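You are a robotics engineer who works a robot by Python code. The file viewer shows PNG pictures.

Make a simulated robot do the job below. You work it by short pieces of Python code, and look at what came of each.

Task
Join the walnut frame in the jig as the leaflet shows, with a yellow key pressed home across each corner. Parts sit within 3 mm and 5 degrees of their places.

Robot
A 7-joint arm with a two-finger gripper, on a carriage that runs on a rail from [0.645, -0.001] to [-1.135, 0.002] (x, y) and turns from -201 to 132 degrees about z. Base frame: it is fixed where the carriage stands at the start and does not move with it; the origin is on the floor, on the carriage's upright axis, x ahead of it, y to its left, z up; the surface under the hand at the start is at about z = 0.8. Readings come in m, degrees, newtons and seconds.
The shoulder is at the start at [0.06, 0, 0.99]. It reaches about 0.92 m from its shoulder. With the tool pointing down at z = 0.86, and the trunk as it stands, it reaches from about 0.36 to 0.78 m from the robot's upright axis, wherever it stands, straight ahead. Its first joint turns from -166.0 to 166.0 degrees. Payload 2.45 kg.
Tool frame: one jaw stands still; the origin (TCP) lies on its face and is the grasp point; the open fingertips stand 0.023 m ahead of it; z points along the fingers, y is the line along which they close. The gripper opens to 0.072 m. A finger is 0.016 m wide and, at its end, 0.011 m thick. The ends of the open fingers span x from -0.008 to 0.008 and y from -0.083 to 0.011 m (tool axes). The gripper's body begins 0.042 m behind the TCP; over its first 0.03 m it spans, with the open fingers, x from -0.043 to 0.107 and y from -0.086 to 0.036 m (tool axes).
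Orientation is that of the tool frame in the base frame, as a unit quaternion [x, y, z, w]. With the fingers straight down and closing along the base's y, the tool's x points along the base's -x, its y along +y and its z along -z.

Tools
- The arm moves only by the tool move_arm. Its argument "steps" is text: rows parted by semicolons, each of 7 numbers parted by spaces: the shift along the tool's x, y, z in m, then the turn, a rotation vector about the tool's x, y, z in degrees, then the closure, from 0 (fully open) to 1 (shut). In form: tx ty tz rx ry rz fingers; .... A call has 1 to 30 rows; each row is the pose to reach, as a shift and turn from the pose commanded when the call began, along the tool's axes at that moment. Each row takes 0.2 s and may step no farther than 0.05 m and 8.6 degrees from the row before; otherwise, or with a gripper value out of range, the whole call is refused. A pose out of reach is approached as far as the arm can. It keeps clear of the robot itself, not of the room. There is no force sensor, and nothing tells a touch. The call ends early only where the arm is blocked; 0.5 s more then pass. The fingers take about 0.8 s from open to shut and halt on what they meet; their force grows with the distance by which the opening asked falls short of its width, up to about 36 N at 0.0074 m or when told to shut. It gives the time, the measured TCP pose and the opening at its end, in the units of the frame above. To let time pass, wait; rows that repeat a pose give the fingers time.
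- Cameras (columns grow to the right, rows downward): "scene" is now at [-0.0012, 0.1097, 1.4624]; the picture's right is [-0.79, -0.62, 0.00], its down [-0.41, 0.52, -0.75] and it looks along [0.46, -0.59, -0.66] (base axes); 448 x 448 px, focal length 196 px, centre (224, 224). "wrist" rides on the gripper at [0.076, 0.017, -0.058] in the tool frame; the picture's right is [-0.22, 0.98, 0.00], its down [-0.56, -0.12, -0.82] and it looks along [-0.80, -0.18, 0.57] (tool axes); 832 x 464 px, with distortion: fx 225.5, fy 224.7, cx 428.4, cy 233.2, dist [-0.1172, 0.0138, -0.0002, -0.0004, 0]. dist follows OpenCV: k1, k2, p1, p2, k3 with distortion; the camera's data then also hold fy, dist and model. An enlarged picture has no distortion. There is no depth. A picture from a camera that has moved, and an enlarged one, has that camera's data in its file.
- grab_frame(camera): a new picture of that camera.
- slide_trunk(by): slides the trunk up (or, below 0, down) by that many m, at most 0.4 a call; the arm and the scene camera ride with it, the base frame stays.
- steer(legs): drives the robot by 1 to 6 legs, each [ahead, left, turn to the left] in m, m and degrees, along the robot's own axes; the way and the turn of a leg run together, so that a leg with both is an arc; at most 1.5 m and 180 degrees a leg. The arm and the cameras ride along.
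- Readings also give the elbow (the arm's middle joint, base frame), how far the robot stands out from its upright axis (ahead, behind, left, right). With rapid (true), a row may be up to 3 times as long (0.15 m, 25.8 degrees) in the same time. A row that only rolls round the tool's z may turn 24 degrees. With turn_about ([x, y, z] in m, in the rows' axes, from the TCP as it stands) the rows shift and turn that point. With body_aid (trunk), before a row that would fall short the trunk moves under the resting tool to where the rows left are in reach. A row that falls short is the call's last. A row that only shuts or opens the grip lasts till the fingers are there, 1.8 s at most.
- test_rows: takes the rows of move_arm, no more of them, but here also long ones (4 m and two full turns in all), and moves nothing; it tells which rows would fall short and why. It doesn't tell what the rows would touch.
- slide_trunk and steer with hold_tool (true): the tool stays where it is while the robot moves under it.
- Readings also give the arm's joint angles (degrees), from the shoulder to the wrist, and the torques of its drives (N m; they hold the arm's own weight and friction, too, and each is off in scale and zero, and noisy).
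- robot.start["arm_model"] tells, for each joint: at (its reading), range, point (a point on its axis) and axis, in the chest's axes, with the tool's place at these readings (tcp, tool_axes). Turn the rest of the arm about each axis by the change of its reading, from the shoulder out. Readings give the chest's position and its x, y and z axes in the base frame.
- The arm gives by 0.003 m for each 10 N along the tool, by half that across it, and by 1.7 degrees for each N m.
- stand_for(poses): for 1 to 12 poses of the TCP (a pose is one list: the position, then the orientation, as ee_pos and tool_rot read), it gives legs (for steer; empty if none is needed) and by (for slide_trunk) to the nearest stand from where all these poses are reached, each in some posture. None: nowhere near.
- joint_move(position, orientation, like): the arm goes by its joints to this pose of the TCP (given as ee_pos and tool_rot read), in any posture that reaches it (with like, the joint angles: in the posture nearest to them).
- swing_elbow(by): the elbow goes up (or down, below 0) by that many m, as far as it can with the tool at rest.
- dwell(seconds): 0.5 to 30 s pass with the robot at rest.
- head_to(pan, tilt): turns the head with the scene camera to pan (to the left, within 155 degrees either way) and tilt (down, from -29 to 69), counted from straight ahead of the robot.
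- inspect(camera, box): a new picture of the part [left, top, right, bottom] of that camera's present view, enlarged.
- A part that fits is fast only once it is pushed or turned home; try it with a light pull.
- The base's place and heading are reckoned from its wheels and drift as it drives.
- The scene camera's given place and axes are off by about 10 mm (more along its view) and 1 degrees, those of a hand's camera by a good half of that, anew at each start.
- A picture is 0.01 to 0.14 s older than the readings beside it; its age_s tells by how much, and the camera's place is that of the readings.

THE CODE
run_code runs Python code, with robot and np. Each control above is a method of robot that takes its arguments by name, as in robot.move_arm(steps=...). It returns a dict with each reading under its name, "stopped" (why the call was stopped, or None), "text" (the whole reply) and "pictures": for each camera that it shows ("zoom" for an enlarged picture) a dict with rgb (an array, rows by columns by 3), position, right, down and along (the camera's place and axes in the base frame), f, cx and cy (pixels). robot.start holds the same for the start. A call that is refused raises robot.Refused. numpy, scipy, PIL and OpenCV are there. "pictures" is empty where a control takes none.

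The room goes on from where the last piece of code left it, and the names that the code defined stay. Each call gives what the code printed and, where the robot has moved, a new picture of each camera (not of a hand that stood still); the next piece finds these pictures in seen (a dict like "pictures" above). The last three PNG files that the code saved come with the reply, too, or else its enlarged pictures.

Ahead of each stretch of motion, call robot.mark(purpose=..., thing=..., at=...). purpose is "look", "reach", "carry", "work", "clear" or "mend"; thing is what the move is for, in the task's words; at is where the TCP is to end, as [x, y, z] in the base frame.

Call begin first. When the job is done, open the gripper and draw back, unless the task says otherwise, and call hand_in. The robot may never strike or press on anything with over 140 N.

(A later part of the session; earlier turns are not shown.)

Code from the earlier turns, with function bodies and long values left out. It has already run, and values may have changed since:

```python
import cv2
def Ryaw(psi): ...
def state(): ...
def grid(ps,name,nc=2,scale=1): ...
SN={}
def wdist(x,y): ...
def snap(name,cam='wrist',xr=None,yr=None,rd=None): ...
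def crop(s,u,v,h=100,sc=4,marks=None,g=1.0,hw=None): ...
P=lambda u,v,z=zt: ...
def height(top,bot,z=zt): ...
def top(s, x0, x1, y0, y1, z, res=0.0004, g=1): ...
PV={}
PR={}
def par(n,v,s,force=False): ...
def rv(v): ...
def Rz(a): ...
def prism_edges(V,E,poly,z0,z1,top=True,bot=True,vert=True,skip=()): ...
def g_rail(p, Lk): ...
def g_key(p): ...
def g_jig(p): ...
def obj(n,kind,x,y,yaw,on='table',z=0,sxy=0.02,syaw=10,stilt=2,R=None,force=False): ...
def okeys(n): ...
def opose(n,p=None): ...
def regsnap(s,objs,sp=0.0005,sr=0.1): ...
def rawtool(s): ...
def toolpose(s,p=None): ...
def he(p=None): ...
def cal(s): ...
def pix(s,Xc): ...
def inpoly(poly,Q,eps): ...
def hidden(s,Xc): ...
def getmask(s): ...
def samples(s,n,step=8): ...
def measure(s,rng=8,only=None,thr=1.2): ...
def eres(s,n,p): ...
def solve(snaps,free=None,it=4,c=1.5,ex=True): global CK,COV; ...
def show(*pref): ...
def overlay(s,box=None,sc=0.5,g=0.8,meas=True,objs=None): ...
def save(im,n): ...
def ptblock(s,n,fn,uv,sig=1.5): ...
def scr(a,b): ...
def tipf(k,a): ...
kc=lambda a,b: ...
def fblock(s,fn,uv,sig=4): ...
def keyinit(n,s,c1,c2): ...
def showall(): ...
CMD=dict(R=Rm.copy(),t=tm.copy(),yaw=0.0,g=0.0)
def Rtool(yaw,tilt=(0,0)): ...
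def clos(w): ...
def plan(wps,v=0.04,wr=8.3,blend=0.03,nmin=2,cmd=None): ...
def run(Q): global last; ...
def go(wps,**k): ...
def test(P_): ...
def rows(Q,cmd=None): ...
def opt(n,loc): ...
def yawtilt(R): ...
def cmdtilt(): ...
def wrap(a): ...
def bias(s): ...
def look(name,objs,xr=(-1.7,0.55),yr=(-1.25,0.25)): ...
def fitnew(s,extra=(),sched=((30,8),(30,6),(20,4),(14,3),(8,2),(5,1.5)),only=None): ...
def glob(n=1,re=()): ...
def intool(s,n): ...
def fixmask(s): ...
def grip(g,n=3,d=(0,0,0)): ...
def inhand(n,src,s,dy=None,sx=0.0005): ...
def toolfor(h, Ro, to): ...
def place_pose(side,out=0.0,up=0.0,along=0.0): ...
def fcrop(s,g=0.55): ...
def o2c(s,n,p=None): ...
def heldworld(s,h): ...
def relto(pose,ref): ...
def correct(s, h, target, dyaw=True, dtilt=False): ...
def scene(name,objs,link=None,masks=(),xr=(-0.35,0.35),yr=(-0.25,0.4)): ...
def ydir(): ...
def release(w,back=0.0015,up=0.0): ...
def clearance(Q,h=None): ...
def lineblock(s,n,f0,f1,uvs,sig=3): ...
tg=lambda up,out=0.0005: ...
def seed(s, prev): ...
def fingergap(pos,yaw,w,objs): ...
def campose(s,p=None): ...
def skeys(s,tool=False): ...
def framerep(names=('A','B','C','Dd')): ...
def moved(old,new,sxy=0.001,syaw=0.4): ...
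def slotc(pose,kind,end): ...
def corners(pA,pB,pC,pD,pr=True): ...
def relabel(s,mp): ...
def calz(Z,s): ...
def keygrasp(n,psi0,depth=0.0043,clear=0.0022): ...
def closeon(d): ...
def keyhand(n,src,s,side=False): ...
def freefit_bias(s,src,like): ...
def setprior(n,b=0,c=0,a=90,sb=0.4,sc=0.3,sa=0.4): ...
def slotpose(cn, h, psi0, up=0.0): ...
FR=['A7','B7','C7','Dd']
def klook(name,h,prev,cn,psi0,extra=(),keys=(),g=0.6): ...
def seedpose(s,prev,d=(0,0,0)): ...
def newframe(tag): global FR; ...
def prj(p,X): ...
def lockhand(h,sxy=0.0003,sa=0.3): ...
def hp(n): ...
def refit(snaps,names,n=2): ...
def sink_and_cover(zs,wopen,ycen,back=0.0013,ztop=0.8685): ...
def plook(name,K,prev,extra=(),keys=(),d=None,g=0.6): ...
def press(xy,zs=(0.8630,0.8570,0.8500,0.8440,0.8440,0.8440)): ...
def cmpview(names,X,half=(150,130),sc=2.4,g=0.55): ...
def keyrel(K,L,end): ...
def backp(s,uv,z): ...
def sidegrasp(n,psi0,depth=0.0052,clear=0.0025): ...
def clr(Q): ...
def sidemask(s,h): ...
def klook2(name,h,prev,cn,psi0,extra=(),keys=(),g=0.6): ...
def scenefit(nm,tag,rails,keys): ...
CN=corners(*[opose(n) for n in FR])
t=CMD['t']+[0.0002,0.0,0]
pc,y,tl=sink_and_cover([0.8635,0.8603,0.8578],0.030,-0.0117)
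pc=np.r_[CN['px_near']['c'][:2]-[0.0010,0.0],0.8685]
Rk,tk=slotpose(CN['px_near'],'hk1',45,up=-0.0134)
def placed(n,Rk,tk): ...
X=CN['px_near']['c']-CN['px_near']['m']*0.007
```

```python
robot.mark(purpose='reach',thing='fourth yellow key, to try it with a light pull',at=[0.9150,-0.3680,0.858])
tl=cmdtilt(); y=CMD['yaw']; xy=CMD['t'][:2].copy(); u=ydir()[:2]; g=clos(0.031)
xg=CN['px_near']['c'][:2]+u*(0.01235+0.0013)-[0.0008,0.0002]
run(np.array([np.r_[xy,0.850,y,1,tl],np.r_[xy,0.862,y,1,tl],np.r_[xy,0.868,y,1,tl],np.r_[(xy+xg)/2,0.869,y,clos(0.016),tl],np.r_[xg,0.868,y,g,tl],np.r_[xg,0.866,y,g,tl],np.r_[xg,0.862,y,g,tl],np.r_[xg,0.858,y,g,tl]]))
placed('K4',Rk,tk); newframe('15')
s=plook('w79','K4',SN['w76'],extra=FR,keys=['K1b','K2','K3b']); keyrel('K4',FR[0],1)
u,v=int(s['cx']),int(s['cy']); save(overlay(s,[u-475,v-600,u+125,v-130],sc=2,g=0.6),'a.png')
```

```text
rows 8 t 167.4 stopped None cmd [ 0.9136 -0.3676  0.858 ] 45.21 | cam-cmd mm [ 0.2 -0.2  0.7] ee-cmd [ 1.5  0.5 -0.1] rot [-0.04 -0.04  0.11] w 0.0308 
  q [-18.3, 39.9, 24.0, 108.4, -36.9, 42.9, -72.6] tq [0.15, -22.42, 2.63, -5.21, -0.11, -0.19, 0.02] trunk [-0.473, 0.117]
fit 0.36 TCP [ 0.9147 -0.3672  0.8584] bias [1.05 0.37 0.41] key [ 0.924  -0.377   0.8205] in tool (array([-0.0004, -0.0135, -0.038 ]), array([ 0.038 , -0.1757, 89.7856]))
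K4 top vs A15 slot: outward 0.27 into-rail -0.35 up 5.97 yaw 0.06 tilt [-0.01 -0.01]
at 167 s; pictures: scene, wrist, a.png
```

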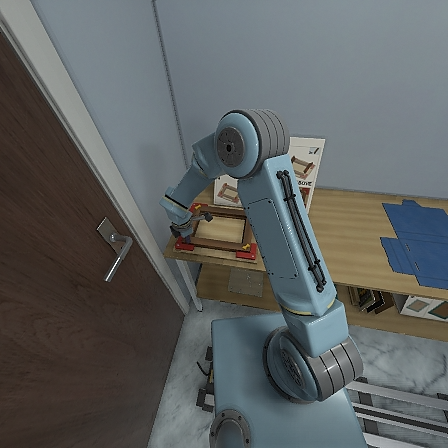

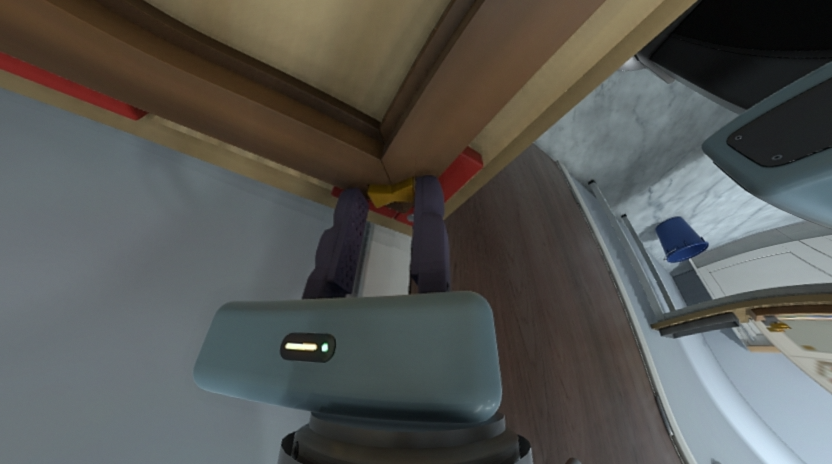

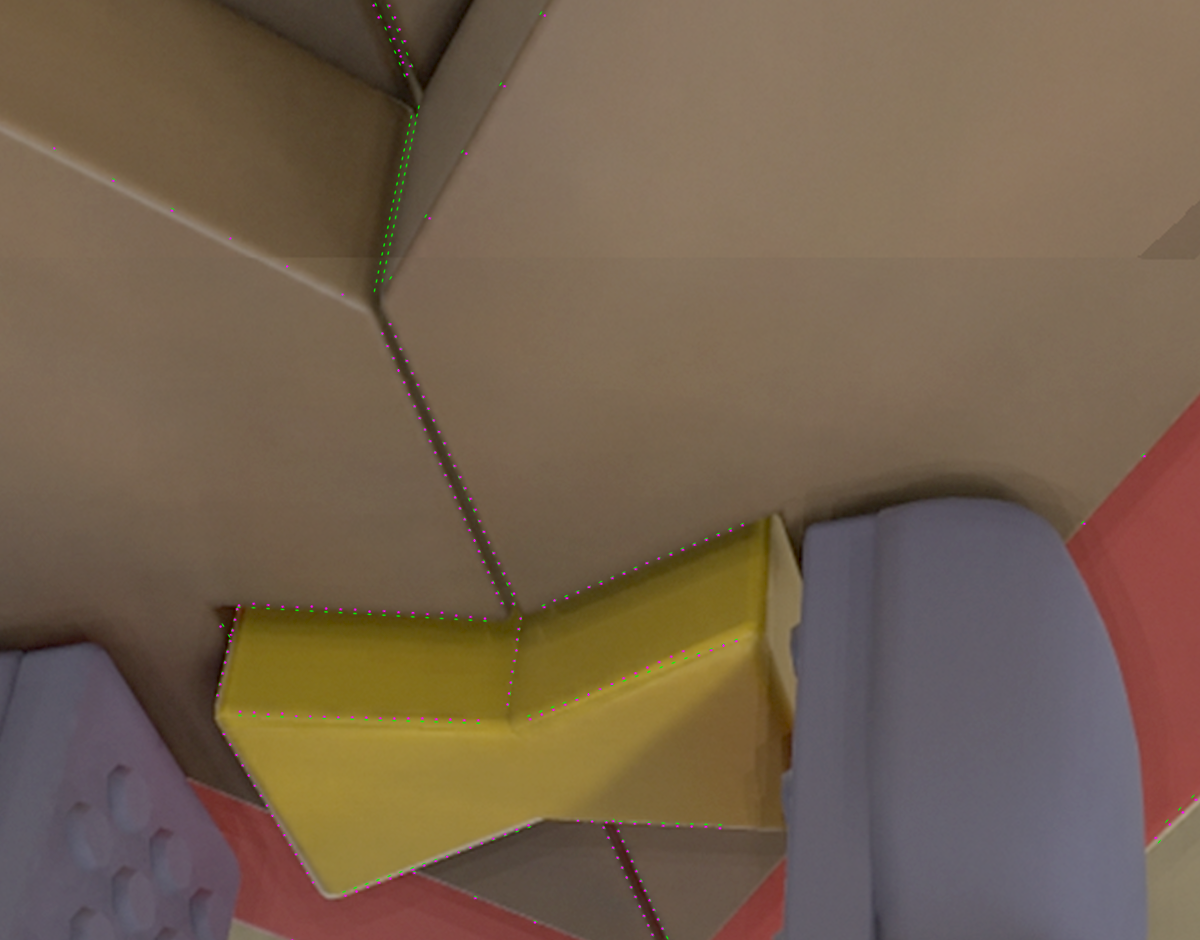

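```python
robot.mark(purpose='work',thing='fourth yellow key, light pull',at=[0.9145,-0.3685,0.8605])
tl=cmdtilt(); y=CMD['yaw']; t=CMD['t']-np.r_[ydir()[:2],0]*0.0012; g=clos(0.0205)
run(np.array([np.r_[t,y,clos(0.027),tl],np.r_[t,y,g,tl],np.r_[t,y,g,tl],np.r_[t+[0,0,0.0015],y,g,tl],np.r_[t+[0,0,0.003],y,g,tl]]))
s=look('w80',['J'],xr=(-1.0,1.2),yr=(-1.25,0.25)); seed(s,SN['w79'])
s['objs']=['J']+FR
print(fitnew(s,[],sched=((20,5),(14,3),(8,2),(5,1.5)),only=['J']),toolpose(s)[1],bias(s))
u,v=int(s['cx']),int(s['cy']); box=[u-450,v-600,u+50,v-130]
save(np.hstack([overlay(SN['w79'],box,sc=1.6,g=0.55,objs=[]),overlay(s,box,sc=1.6,g=0.55,objs=[])]),'a.png')
save(overlay(s,[u-700,v-900,u+500,v-100],sc=1.1,g=0.6),'b.png')
```

```text
rows 5 t 169.1 stopped None cmd [ 0.9145 -0.3684  0.861 ] 45.21 | cam-cmd mm [ 1.5 -0.8  0.4] ee-cmd [0.9 0.8 0. ] rot [ 0.23  0.08 -0.11] w 0.0242 
  q [-18.0, 40.0, 24.3, 107.8, -36.7, 43.9, -73.4] tq [0.44, -23.4, 3.14, -5.98, -0.05, -0.15, -0.07] trunk [-0.473, 0.117]
0.38517375239563095 [ 0.9155 -0.3687  0.8611] (array([ 0.001 , -0.0003,  0.0001]), np.float64(-0.011647368701716232), array([0.1429, 0.0274]))
at 169 s; pictures: scene, wrist, a.png, b.png
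```

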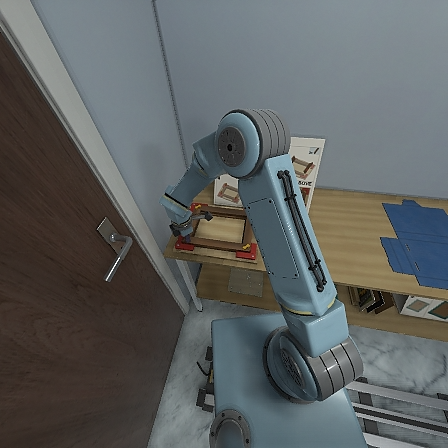

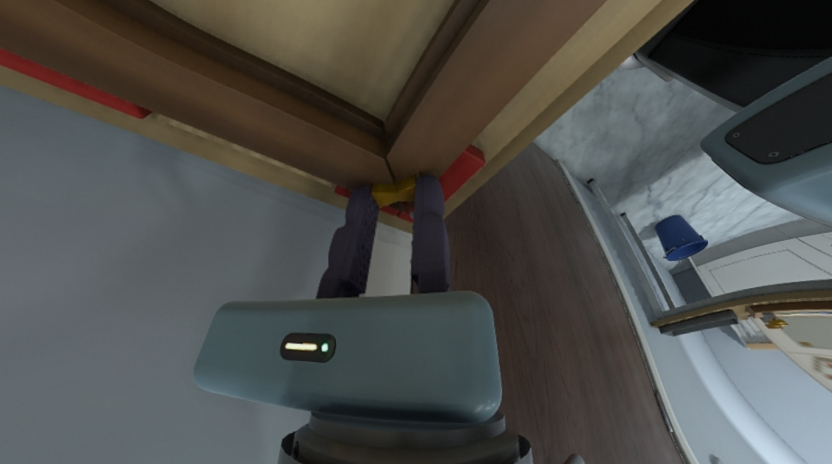

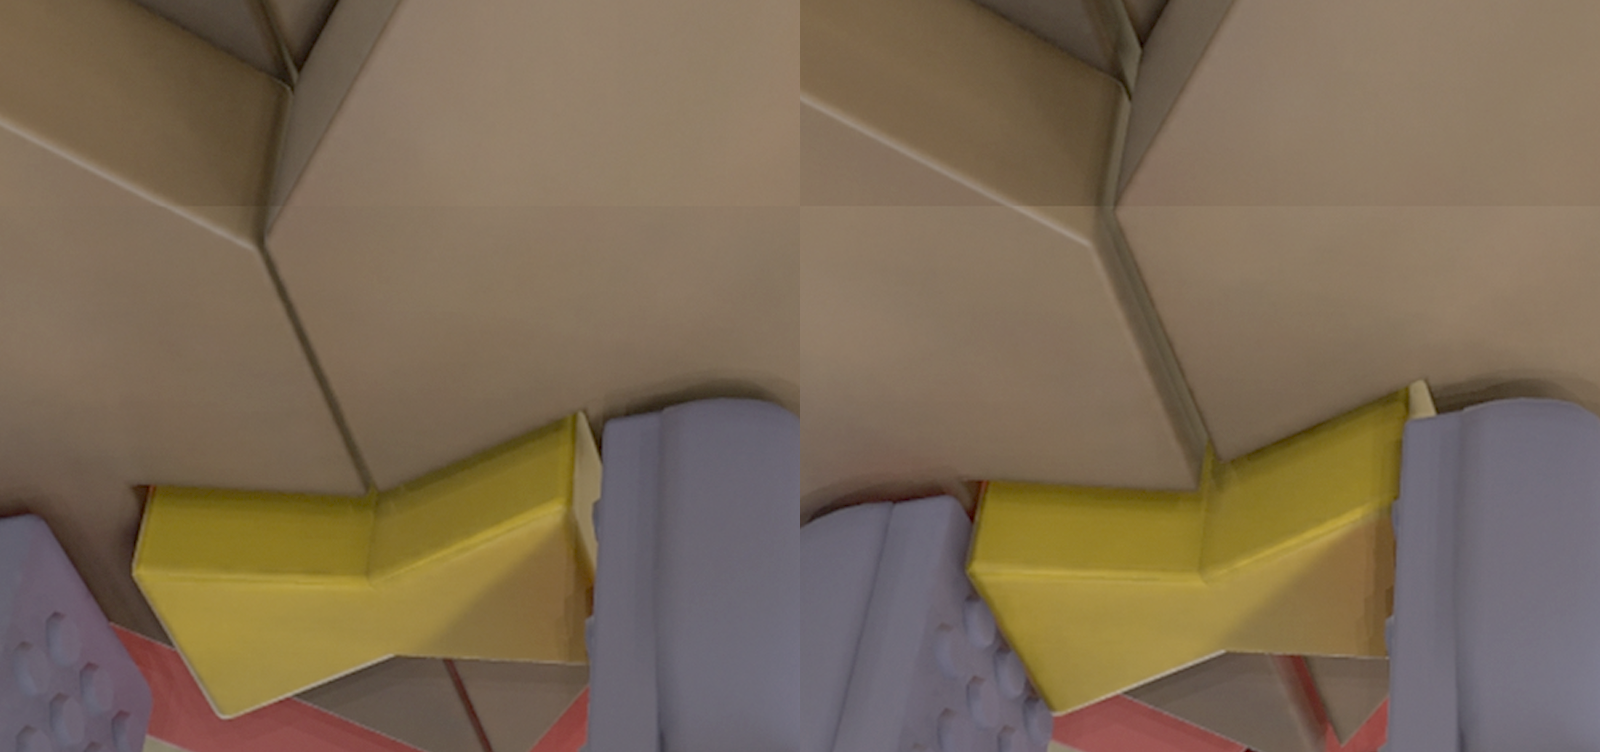

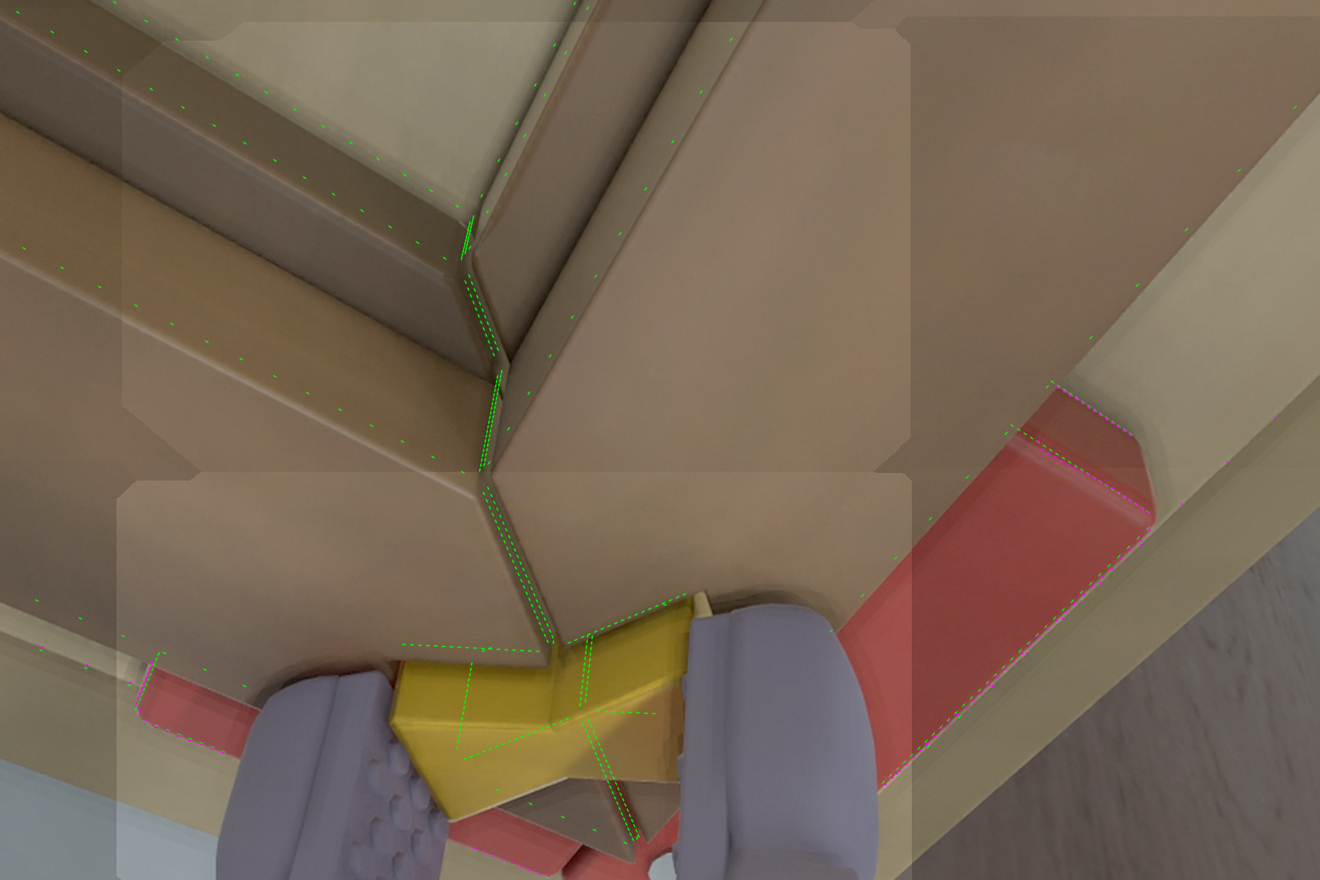

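```python
robot.mark(purpose='clear',thing='fourth yellow key',at=[0.88,-0.36,0.96])
t=CMD['t'].copy(); y=CMD['yaw']; tl=cmdtilt(); u=np.r_[ydir()[:2],0]; g0=CMD['g']; g=clos(0.031)
t0=np.r_[t[:2],0.8573]+u*0.0002
run(np.array([np.r_[(t+t0)/2,y,g0,tl],np.r_[t0,y,g0,tl],np.r_[t0,y,g0,tl],np.r_[t0,y,g,tl],np.r_[t0+0.0005*u,y,g,tl],np.r_[t0+0.0013*u+[0,0,0.002],y,g,tl],np.r_[t0+0.0013*u+[0,0,0.010],y,g,tl],np.r_[t0+0.0013*u+[0,0,0.028],y,g,tl]]))
placed('K4',Rk,tk); newframe('16')
s=plook('w81','K4',SN['w76'],extra=FR,keys=['K1b','K2','K3b']); keyrel('K4',FR[0],1); keyrel('K4',FR[3],-1) if False else None
framerep(FR); CN=corners(*[opose(n) for n in FR])
u,v=int(s['cx']),int(s['cy']); save(overlay(s,[u-475,v-900,u+125,v-330],sc=2,g=0.6,objs=[]),'a.png')
```

```text
rows 8 t 171.3 stopped None cmd [ 0.9134 -0.3673  0.8853] 45.21 | cam-cmd mm [-0.2  0.9 -1.1] ee-cmd [ 2.  -1.   0.9] rot [-0.15 -0.07  0.1 ] w 0.0311 
  q [-17.2, 37.2, 25.5, 107.8, -36.2, 46.8, -75.1] tq [0.37, -22.1, 2.97, -5.59, 0.02, -0.04, -0.07] trunk [-0.473, 0.117]
fit 0.3 TCP [ 0.9142 -0.367   0.8857] bias [0.79 0.33 0.38] key [ 0.9241 -0.3769  0.8205] in tool (array([ 0.0001, -0.0138, -0.0653]), array([ 0.0349, -0.2479, 89.5872]))
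K4 top vs A16 slot: outward 0.35 into-rail -0.58 up 5.97 yaw -0.15 tilt [-0.01 -0.01]
A16 near [-0.12  0.44  0.  ] [0.   0.   0.21]
B16 far [0.16 0.18 0.  ] [0.   0.   0.12]
C16 mx [-0.12  0.32  0.  ] [ 0.    0.   -0.06]
D16 px [-0.64  0.71  0.  ] [ 0.   0.  -0.1]
mx_near gap 0.23 shift(short outward) -0.00 dz 0.00 [ 0.6946 -0.3772  0.8339]
mx_far gap 0.34 shift(short outward) -0.04 dz 0.00 [ 0.6941 -0.5461  0.8339]
px_near gap 0.79 shift(short outward) 0.51 dz 0.00 [ 0.9239 -0.3768  0.8339]
px_far gap 0.96 shift(short outward) 0.11 dz 0.00 [ 0.9234 -0.546   0.8339]
at 171 s; pictures: scene, wrist, a.png
```

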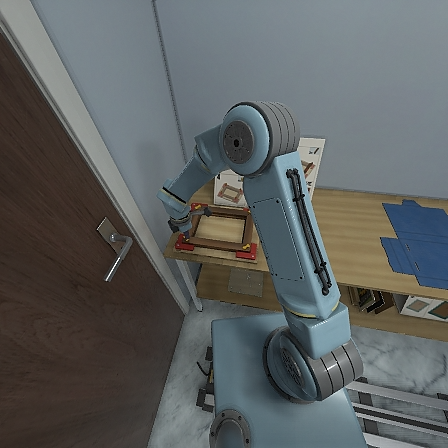

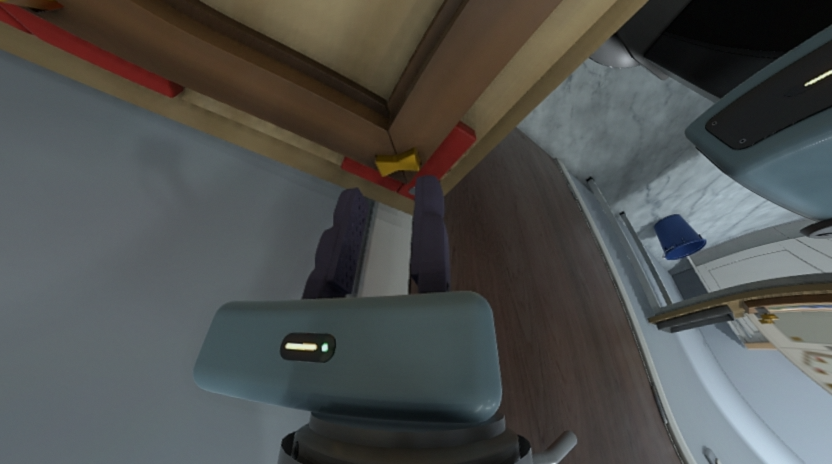

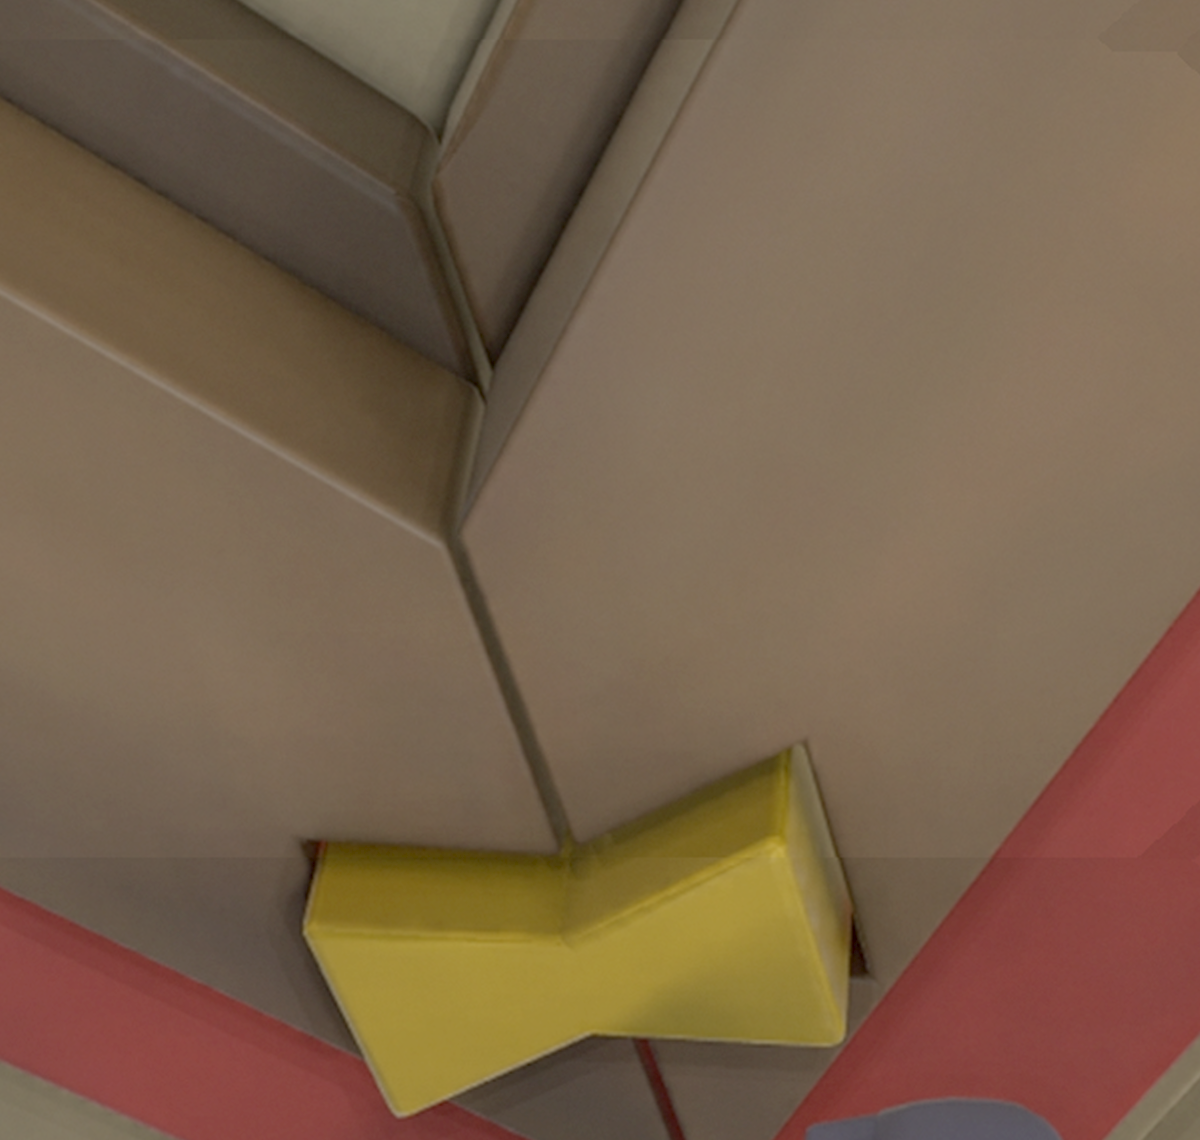

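```python
Q=plan([(CMD['t']+[-0.01,0.0,0.04],45,0.3),((0.80,-0.39,0.99),40,0.0)],v=0.04,blend=0.03)
print(robot.test_rows(steps=rows(Q))['text'],clr(Q))
robot.mark(purpose='clear',thing='walnut frame',at=[0.80,-0.39,0.99])
run(Q)
KS=['K1b','K2','K3b','K4']
s=look('w82',['J']+FR+KS,xr=(-1.7,1.3),yr=(-1.25,0.25))
print(fitnew(s,[],sched=((30,6),(20,5),(14,3),(8,2),(5,1.5))))
save(overlay(s,sc=0.38,g=0.6,objs=[]),'a.png')
sc=scene('s24',['J']+FR+KS)
print(fitnew(sc,[],sched=((8,2),(5,1.5))))
uv=pix(sc,o2c(sc,'J')[1][None])[0]
save(overlay(sc,[uv[0]-300,uv[1]-220,uv[0]+300,uv[1]+220],sc=2,g=0.7,objs=[]),'b.png')
```

```text
every row is in reach leaflet 0.2052 xmax 0.990 ymin -0.474
rows 6 t 172.9 stopped None cmd [ 0.8  -0.39  0.99] 40.0 | cam-cmd mm [ 0.3 -0.3  1.3] ee-cmd [ 2.4  1.3 -0.2] rot [-0.16 -0.19  0.2 ] w 0.0704 
  q [0.9, 20.0, 30.2, 114.8, -28.0, 56.2, -93.1] tq [-0.17, -16.1, 1.83, -6.92, -0.12, -0.09, 0.01] trunk [-0.473, 0.117]
0.5577585712347823
0.3494446947689064
at 173 s; pictures: scene, wrist, a.png, b.png
```

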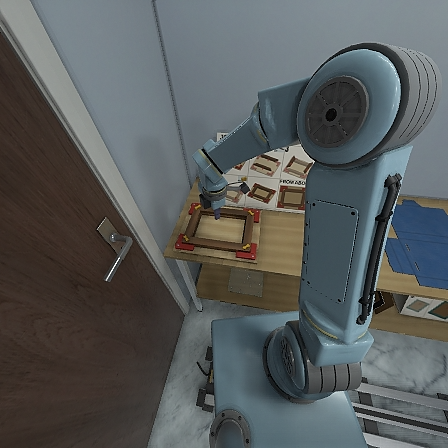

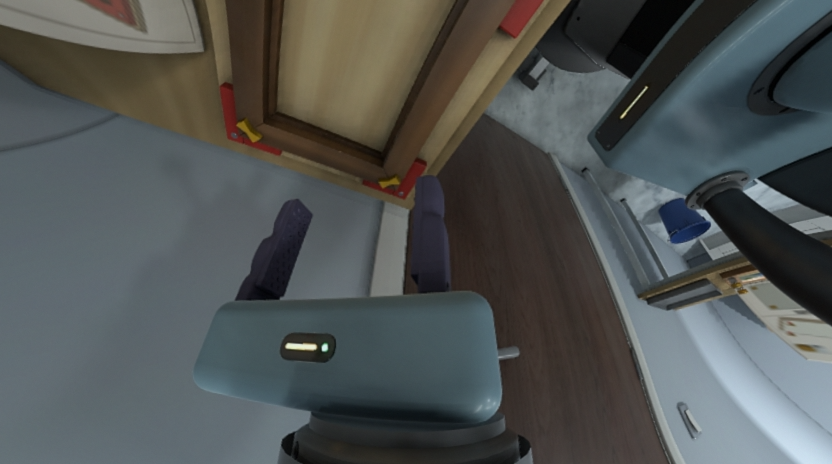

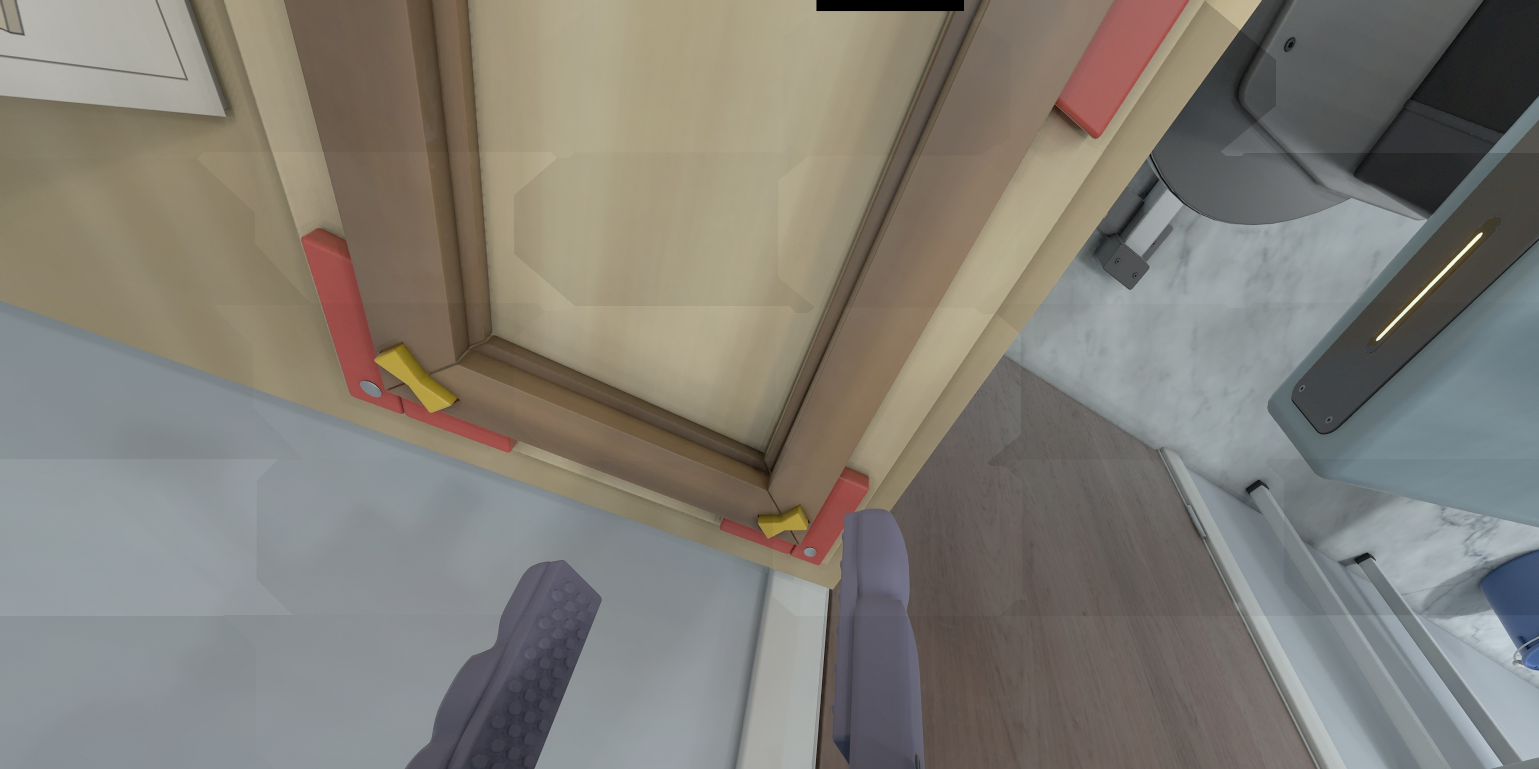

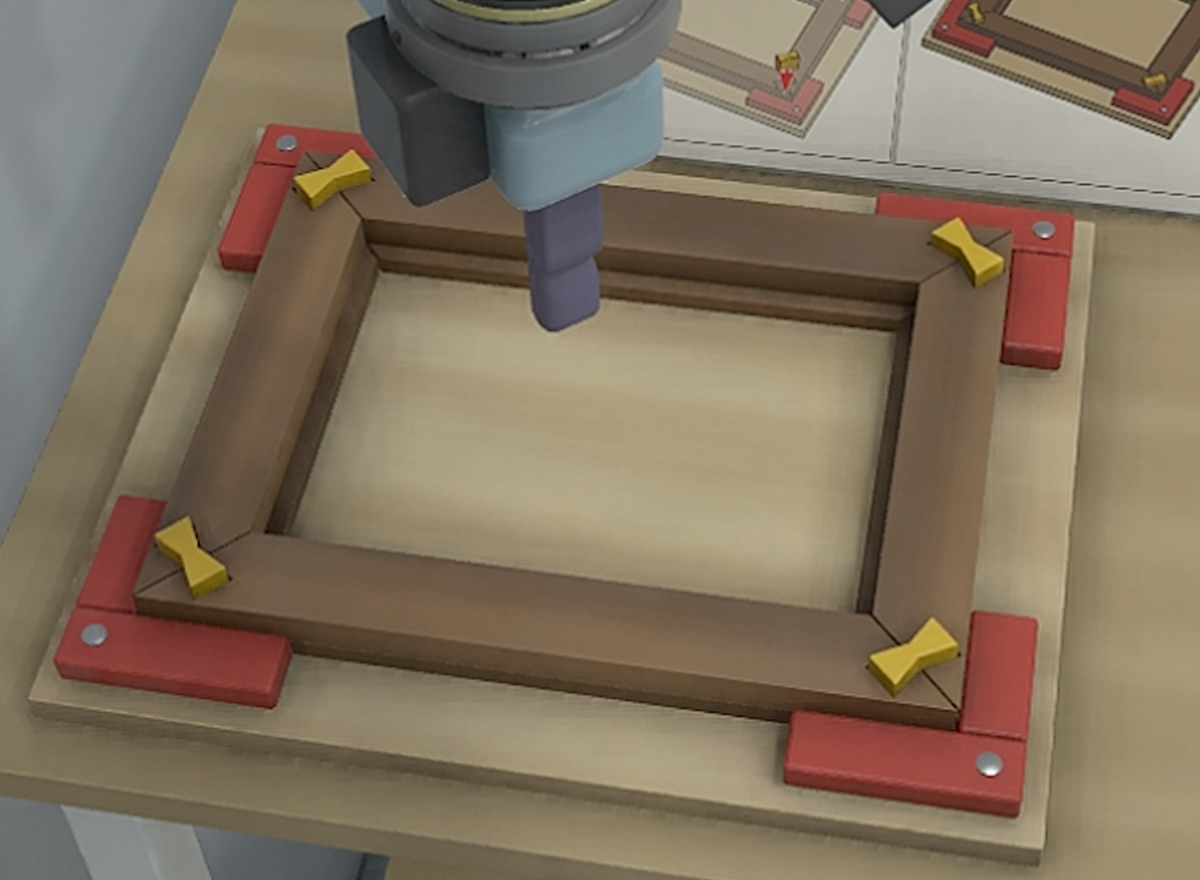

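```python
newframe('17')
for n in KS: moved(n,n+'f',0.001,0.6)
KF=[n+'f' for n in KS]
for q in (SN['w82'],SN['s24'],SN['w81']): q['objs']=['J']+FR+KF; q['meas']={}
print(refit([SN['w82'],SN['s24'],SN['w81']],FR+KF,n=4))
framerep(FR); CN=corners(*[opose(n) for n in FR])
keyrel(KF[0],FR[0],-1); keyrel(KF[1],FR[1],1); keyrel(KF[2],FR[1],-1); keyrel(KF[3],FR[0],1)
p=robot.inspect(camera='scene',box=[240,140,320,215])['pictures']['zoom']; save(cv2.resize(p['rgb'],None,fx=2.2,fy=2.2,interpolation=cv2.INTER_CUBIC),'a.png')
q=SN['s20']; save(overlay(q,sc=1.3,g=0.8,objs=[]),'b.png')
save(cmpview(['w82'],CN['px_far']['c'],half=(200,170),sc=2.6),'c.png')
```

```text
0.3318985611572782
A17 near [-0.14  0.61  0.  ] [0.   0.   0.08]
B17 far [0.19 0.21 0.  ] [0.   0.   0.12]
C17 mx [-0.18  0.6   0.  ] [0.   0.   0.08]
D17 px [-0.39  0.54  0.  ] [ 0.    0.   -0.08]
mx_near gap 0.85 shift(short outward) -0.02 dz 0.00 [ 0.6943 -0.377   0.8339]
mx_far gap 0.40 shift(short outward) -0.02 dz 0.00 [ 0.6941 -0.5462  0.8339]
px_near gap 0.81 shift(short outward) 0.31 dz 0.00 [ 0.9238 -0.377   0.8339]
px_far gap 0.72 shift(short outward) 0.18 dz 0.00 [ 0.9233 -0.5461  0.8339]
K1bf top vs A17 slot: outward -0.31 into-rail -0.28 up 5.61 yaw -0.02 tilt [-0.88  0.33]
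K2f top vs B17 slot: outward 0.32 into-rail -0.46 up 5.87 yaw -0.70 tilt [-0.06  0.07]
K3bf top vs B17 slot: outward -0.03 into-rail -0.18 up 5.98 yaw 0.24 tilt [-0.44  0.33]
K4f top vs A17 slot: outward 0.42 into-rail -0.61 up 5.92 yaw 0.00 tilt [-0.34  0.05]
at 173 s; pictures: a.png, b.png, c.png
```

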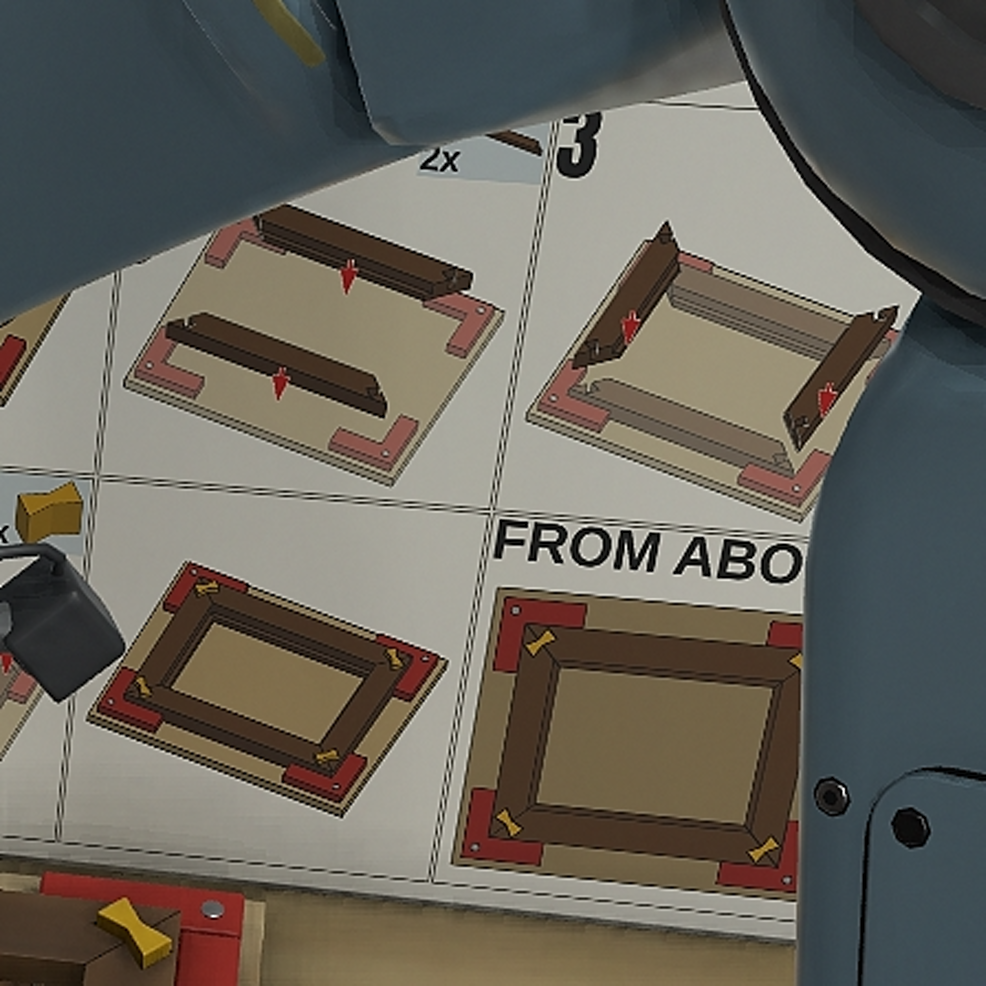

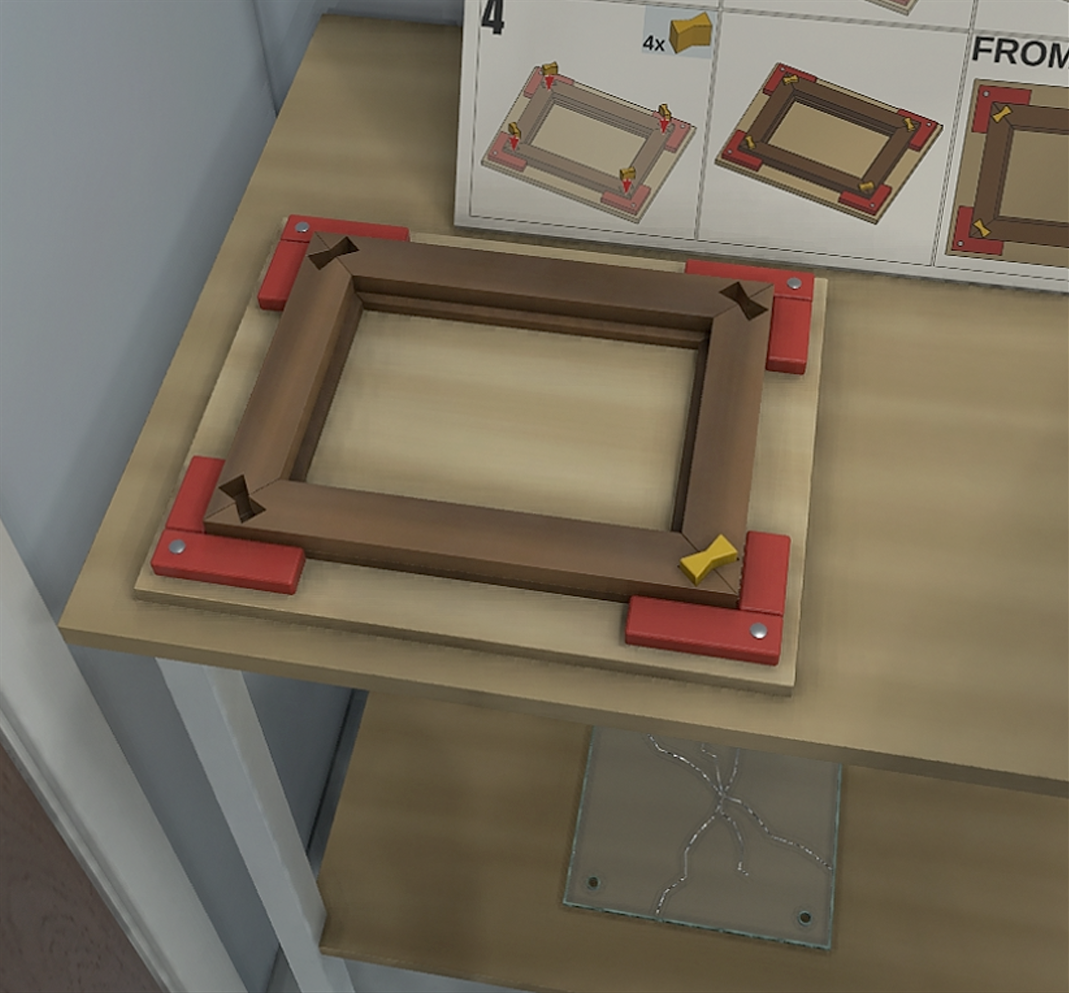

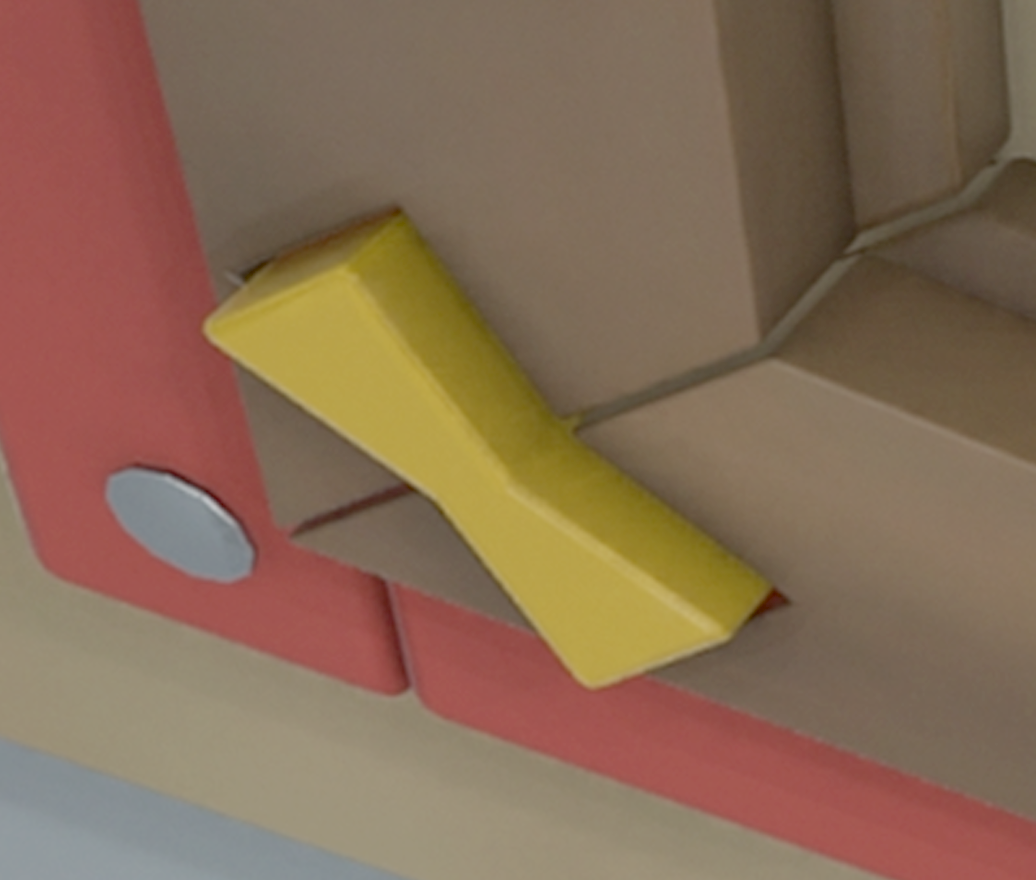

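```python
ims=[]
for nm,q in SN.items():
    if q['cam']!='scene': continue
    d=np.array([0.72,-0.52,0.3])-np.array(q['position']); z=d@np.array(q['along'])
    print(nm,q['rd'].get('t'),q['rgb'].shape,np.round([d@np.array(q['right'])/z*q['f']+q['cx'],d@np.array(q['down'])/z*q['f']+q['cy']]))
early=[q for q in SN.values() if q['cam']=='scene'][:3]
for q,f in zip(early,('a.png','b.png','c.png')): save(cv2.resize(q['rgb'],None,fx=0.8,fy=0.8),f)
```

```text
s0 18.9 (764, 1528, 3) [481. 609.]
s1 20.8 (764, 1528, 3) [481. 609.]
s2 28.0 (764, 1528, 3) [481. 609.]
s3 36.6 (764, 823, 3) [481. 609.]
s4 37.7 (764, 823, 3) [481. 608.]
s5 38.3 (764, 823, 3) [481. 609.]
s6 42.6 (764, 823, 3) [481. 608.]
s7 50.0 (764, 823, 3) [481. 609.]
s8 51.5 (764, 823, 3) [481. 609.]
s9 52.3 (764, 823, 3) [481. 609.]
s10 56.7 (764, 823, 3) [481. 609.]
s11 63.5 (764, 823, 3) [481. 609.]
s12 64.8 (764, 823, 3) [481. 609.]
s13 65.9 (764, 823, 3) [481. 609.]
s14 66.4 (764, 823, 3) [481. 609.]
s15 66.9 (764, 823, 3) [481. 609.]
s16 71.8 (764, 823, 3) [481. 609.]
s17 77.8 (764, 823, 3) [481. 608.]
s18 87.9 (764, 823, 3) [481. 608.]
s19 94.7 (764, 823, 3) [481. 608.]
s20 116.4 (764, 823, 3) [481. 609.]
s21 136.2 (764, 823, 3) [481. 608.]
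s22 148.5 (764, 823, 3) [481. 608.]
s23 154.9 (764, 823, 3) [481. 608.]
s24 172.9 (764, 823, 3) [481. 609.]
at 173 s; pictures: a.png, b.png, c.png
```

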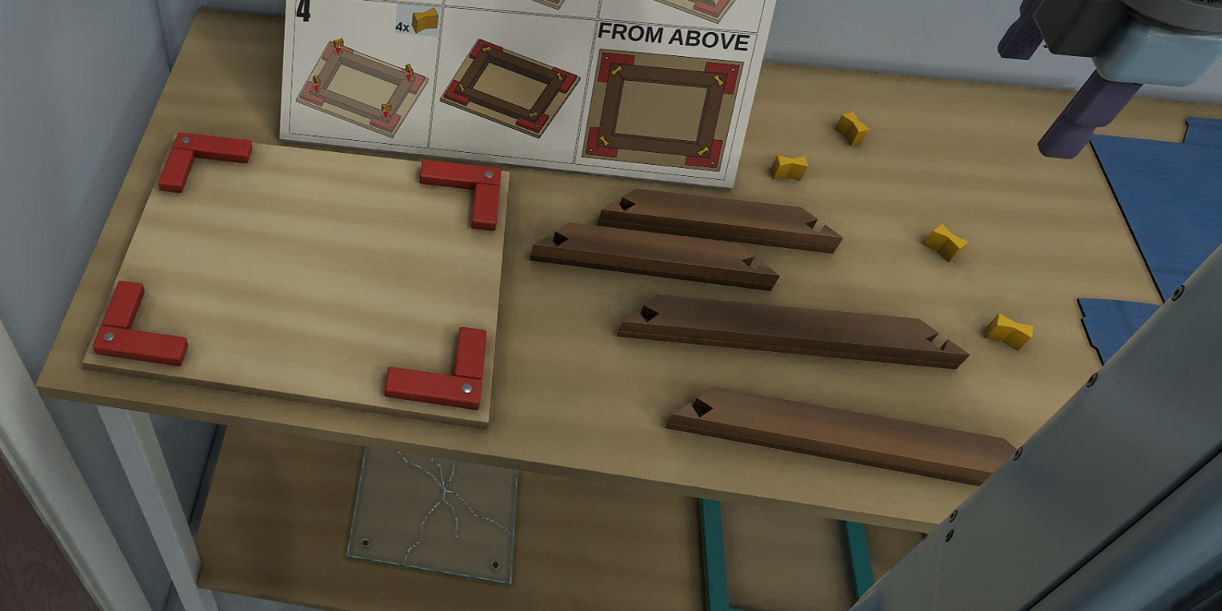

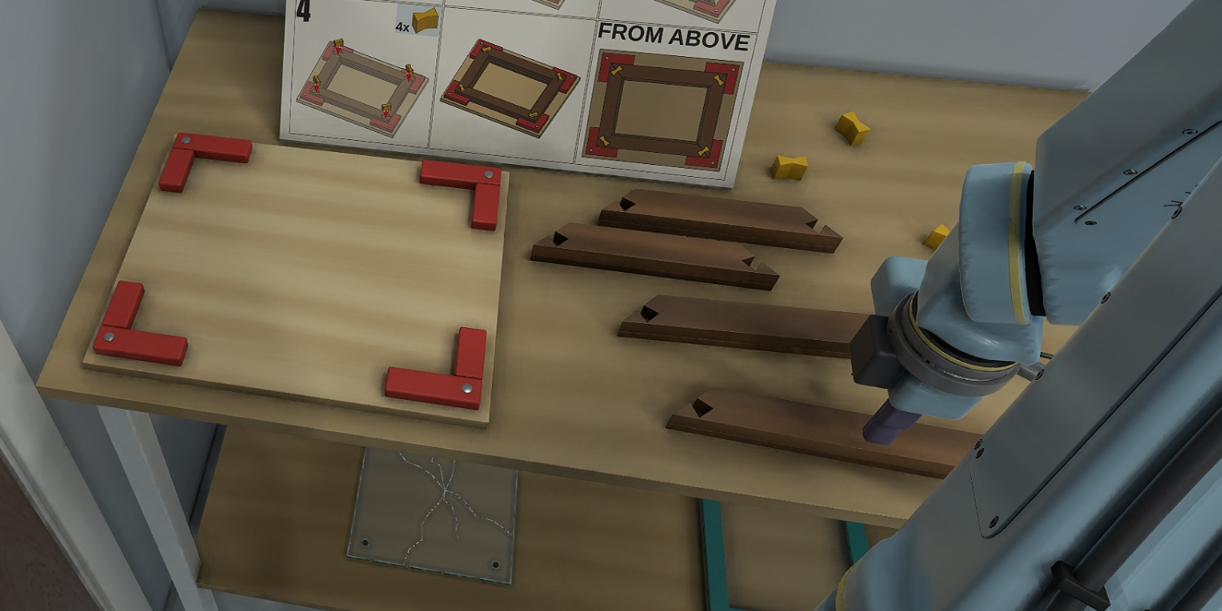

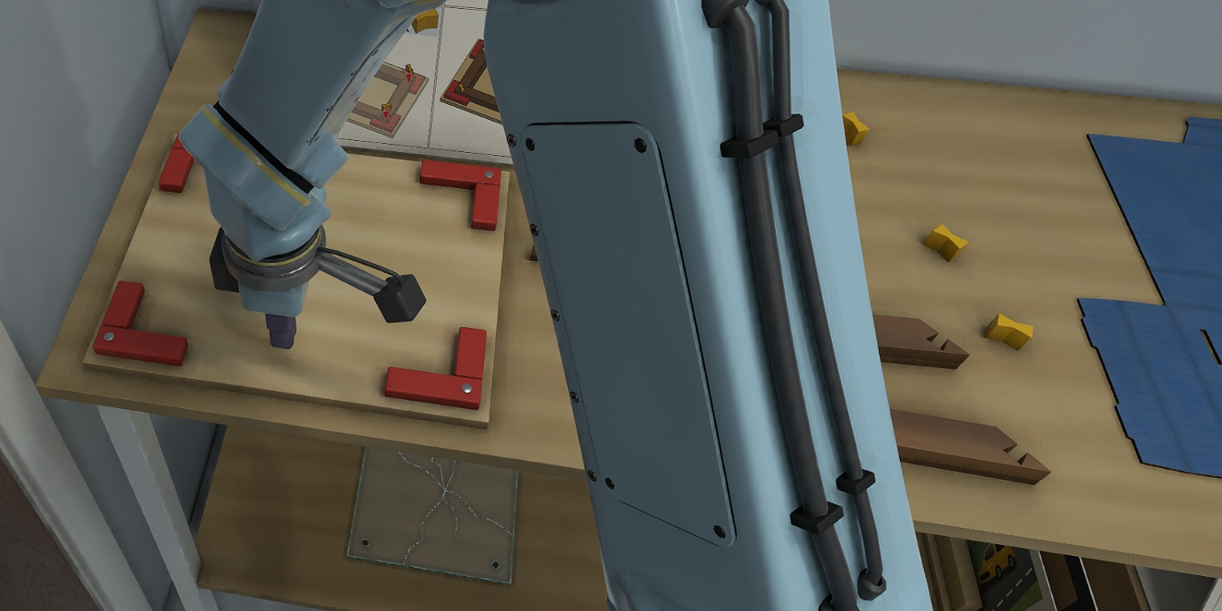

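Request:
hand_in()

```text
Handed in.
```

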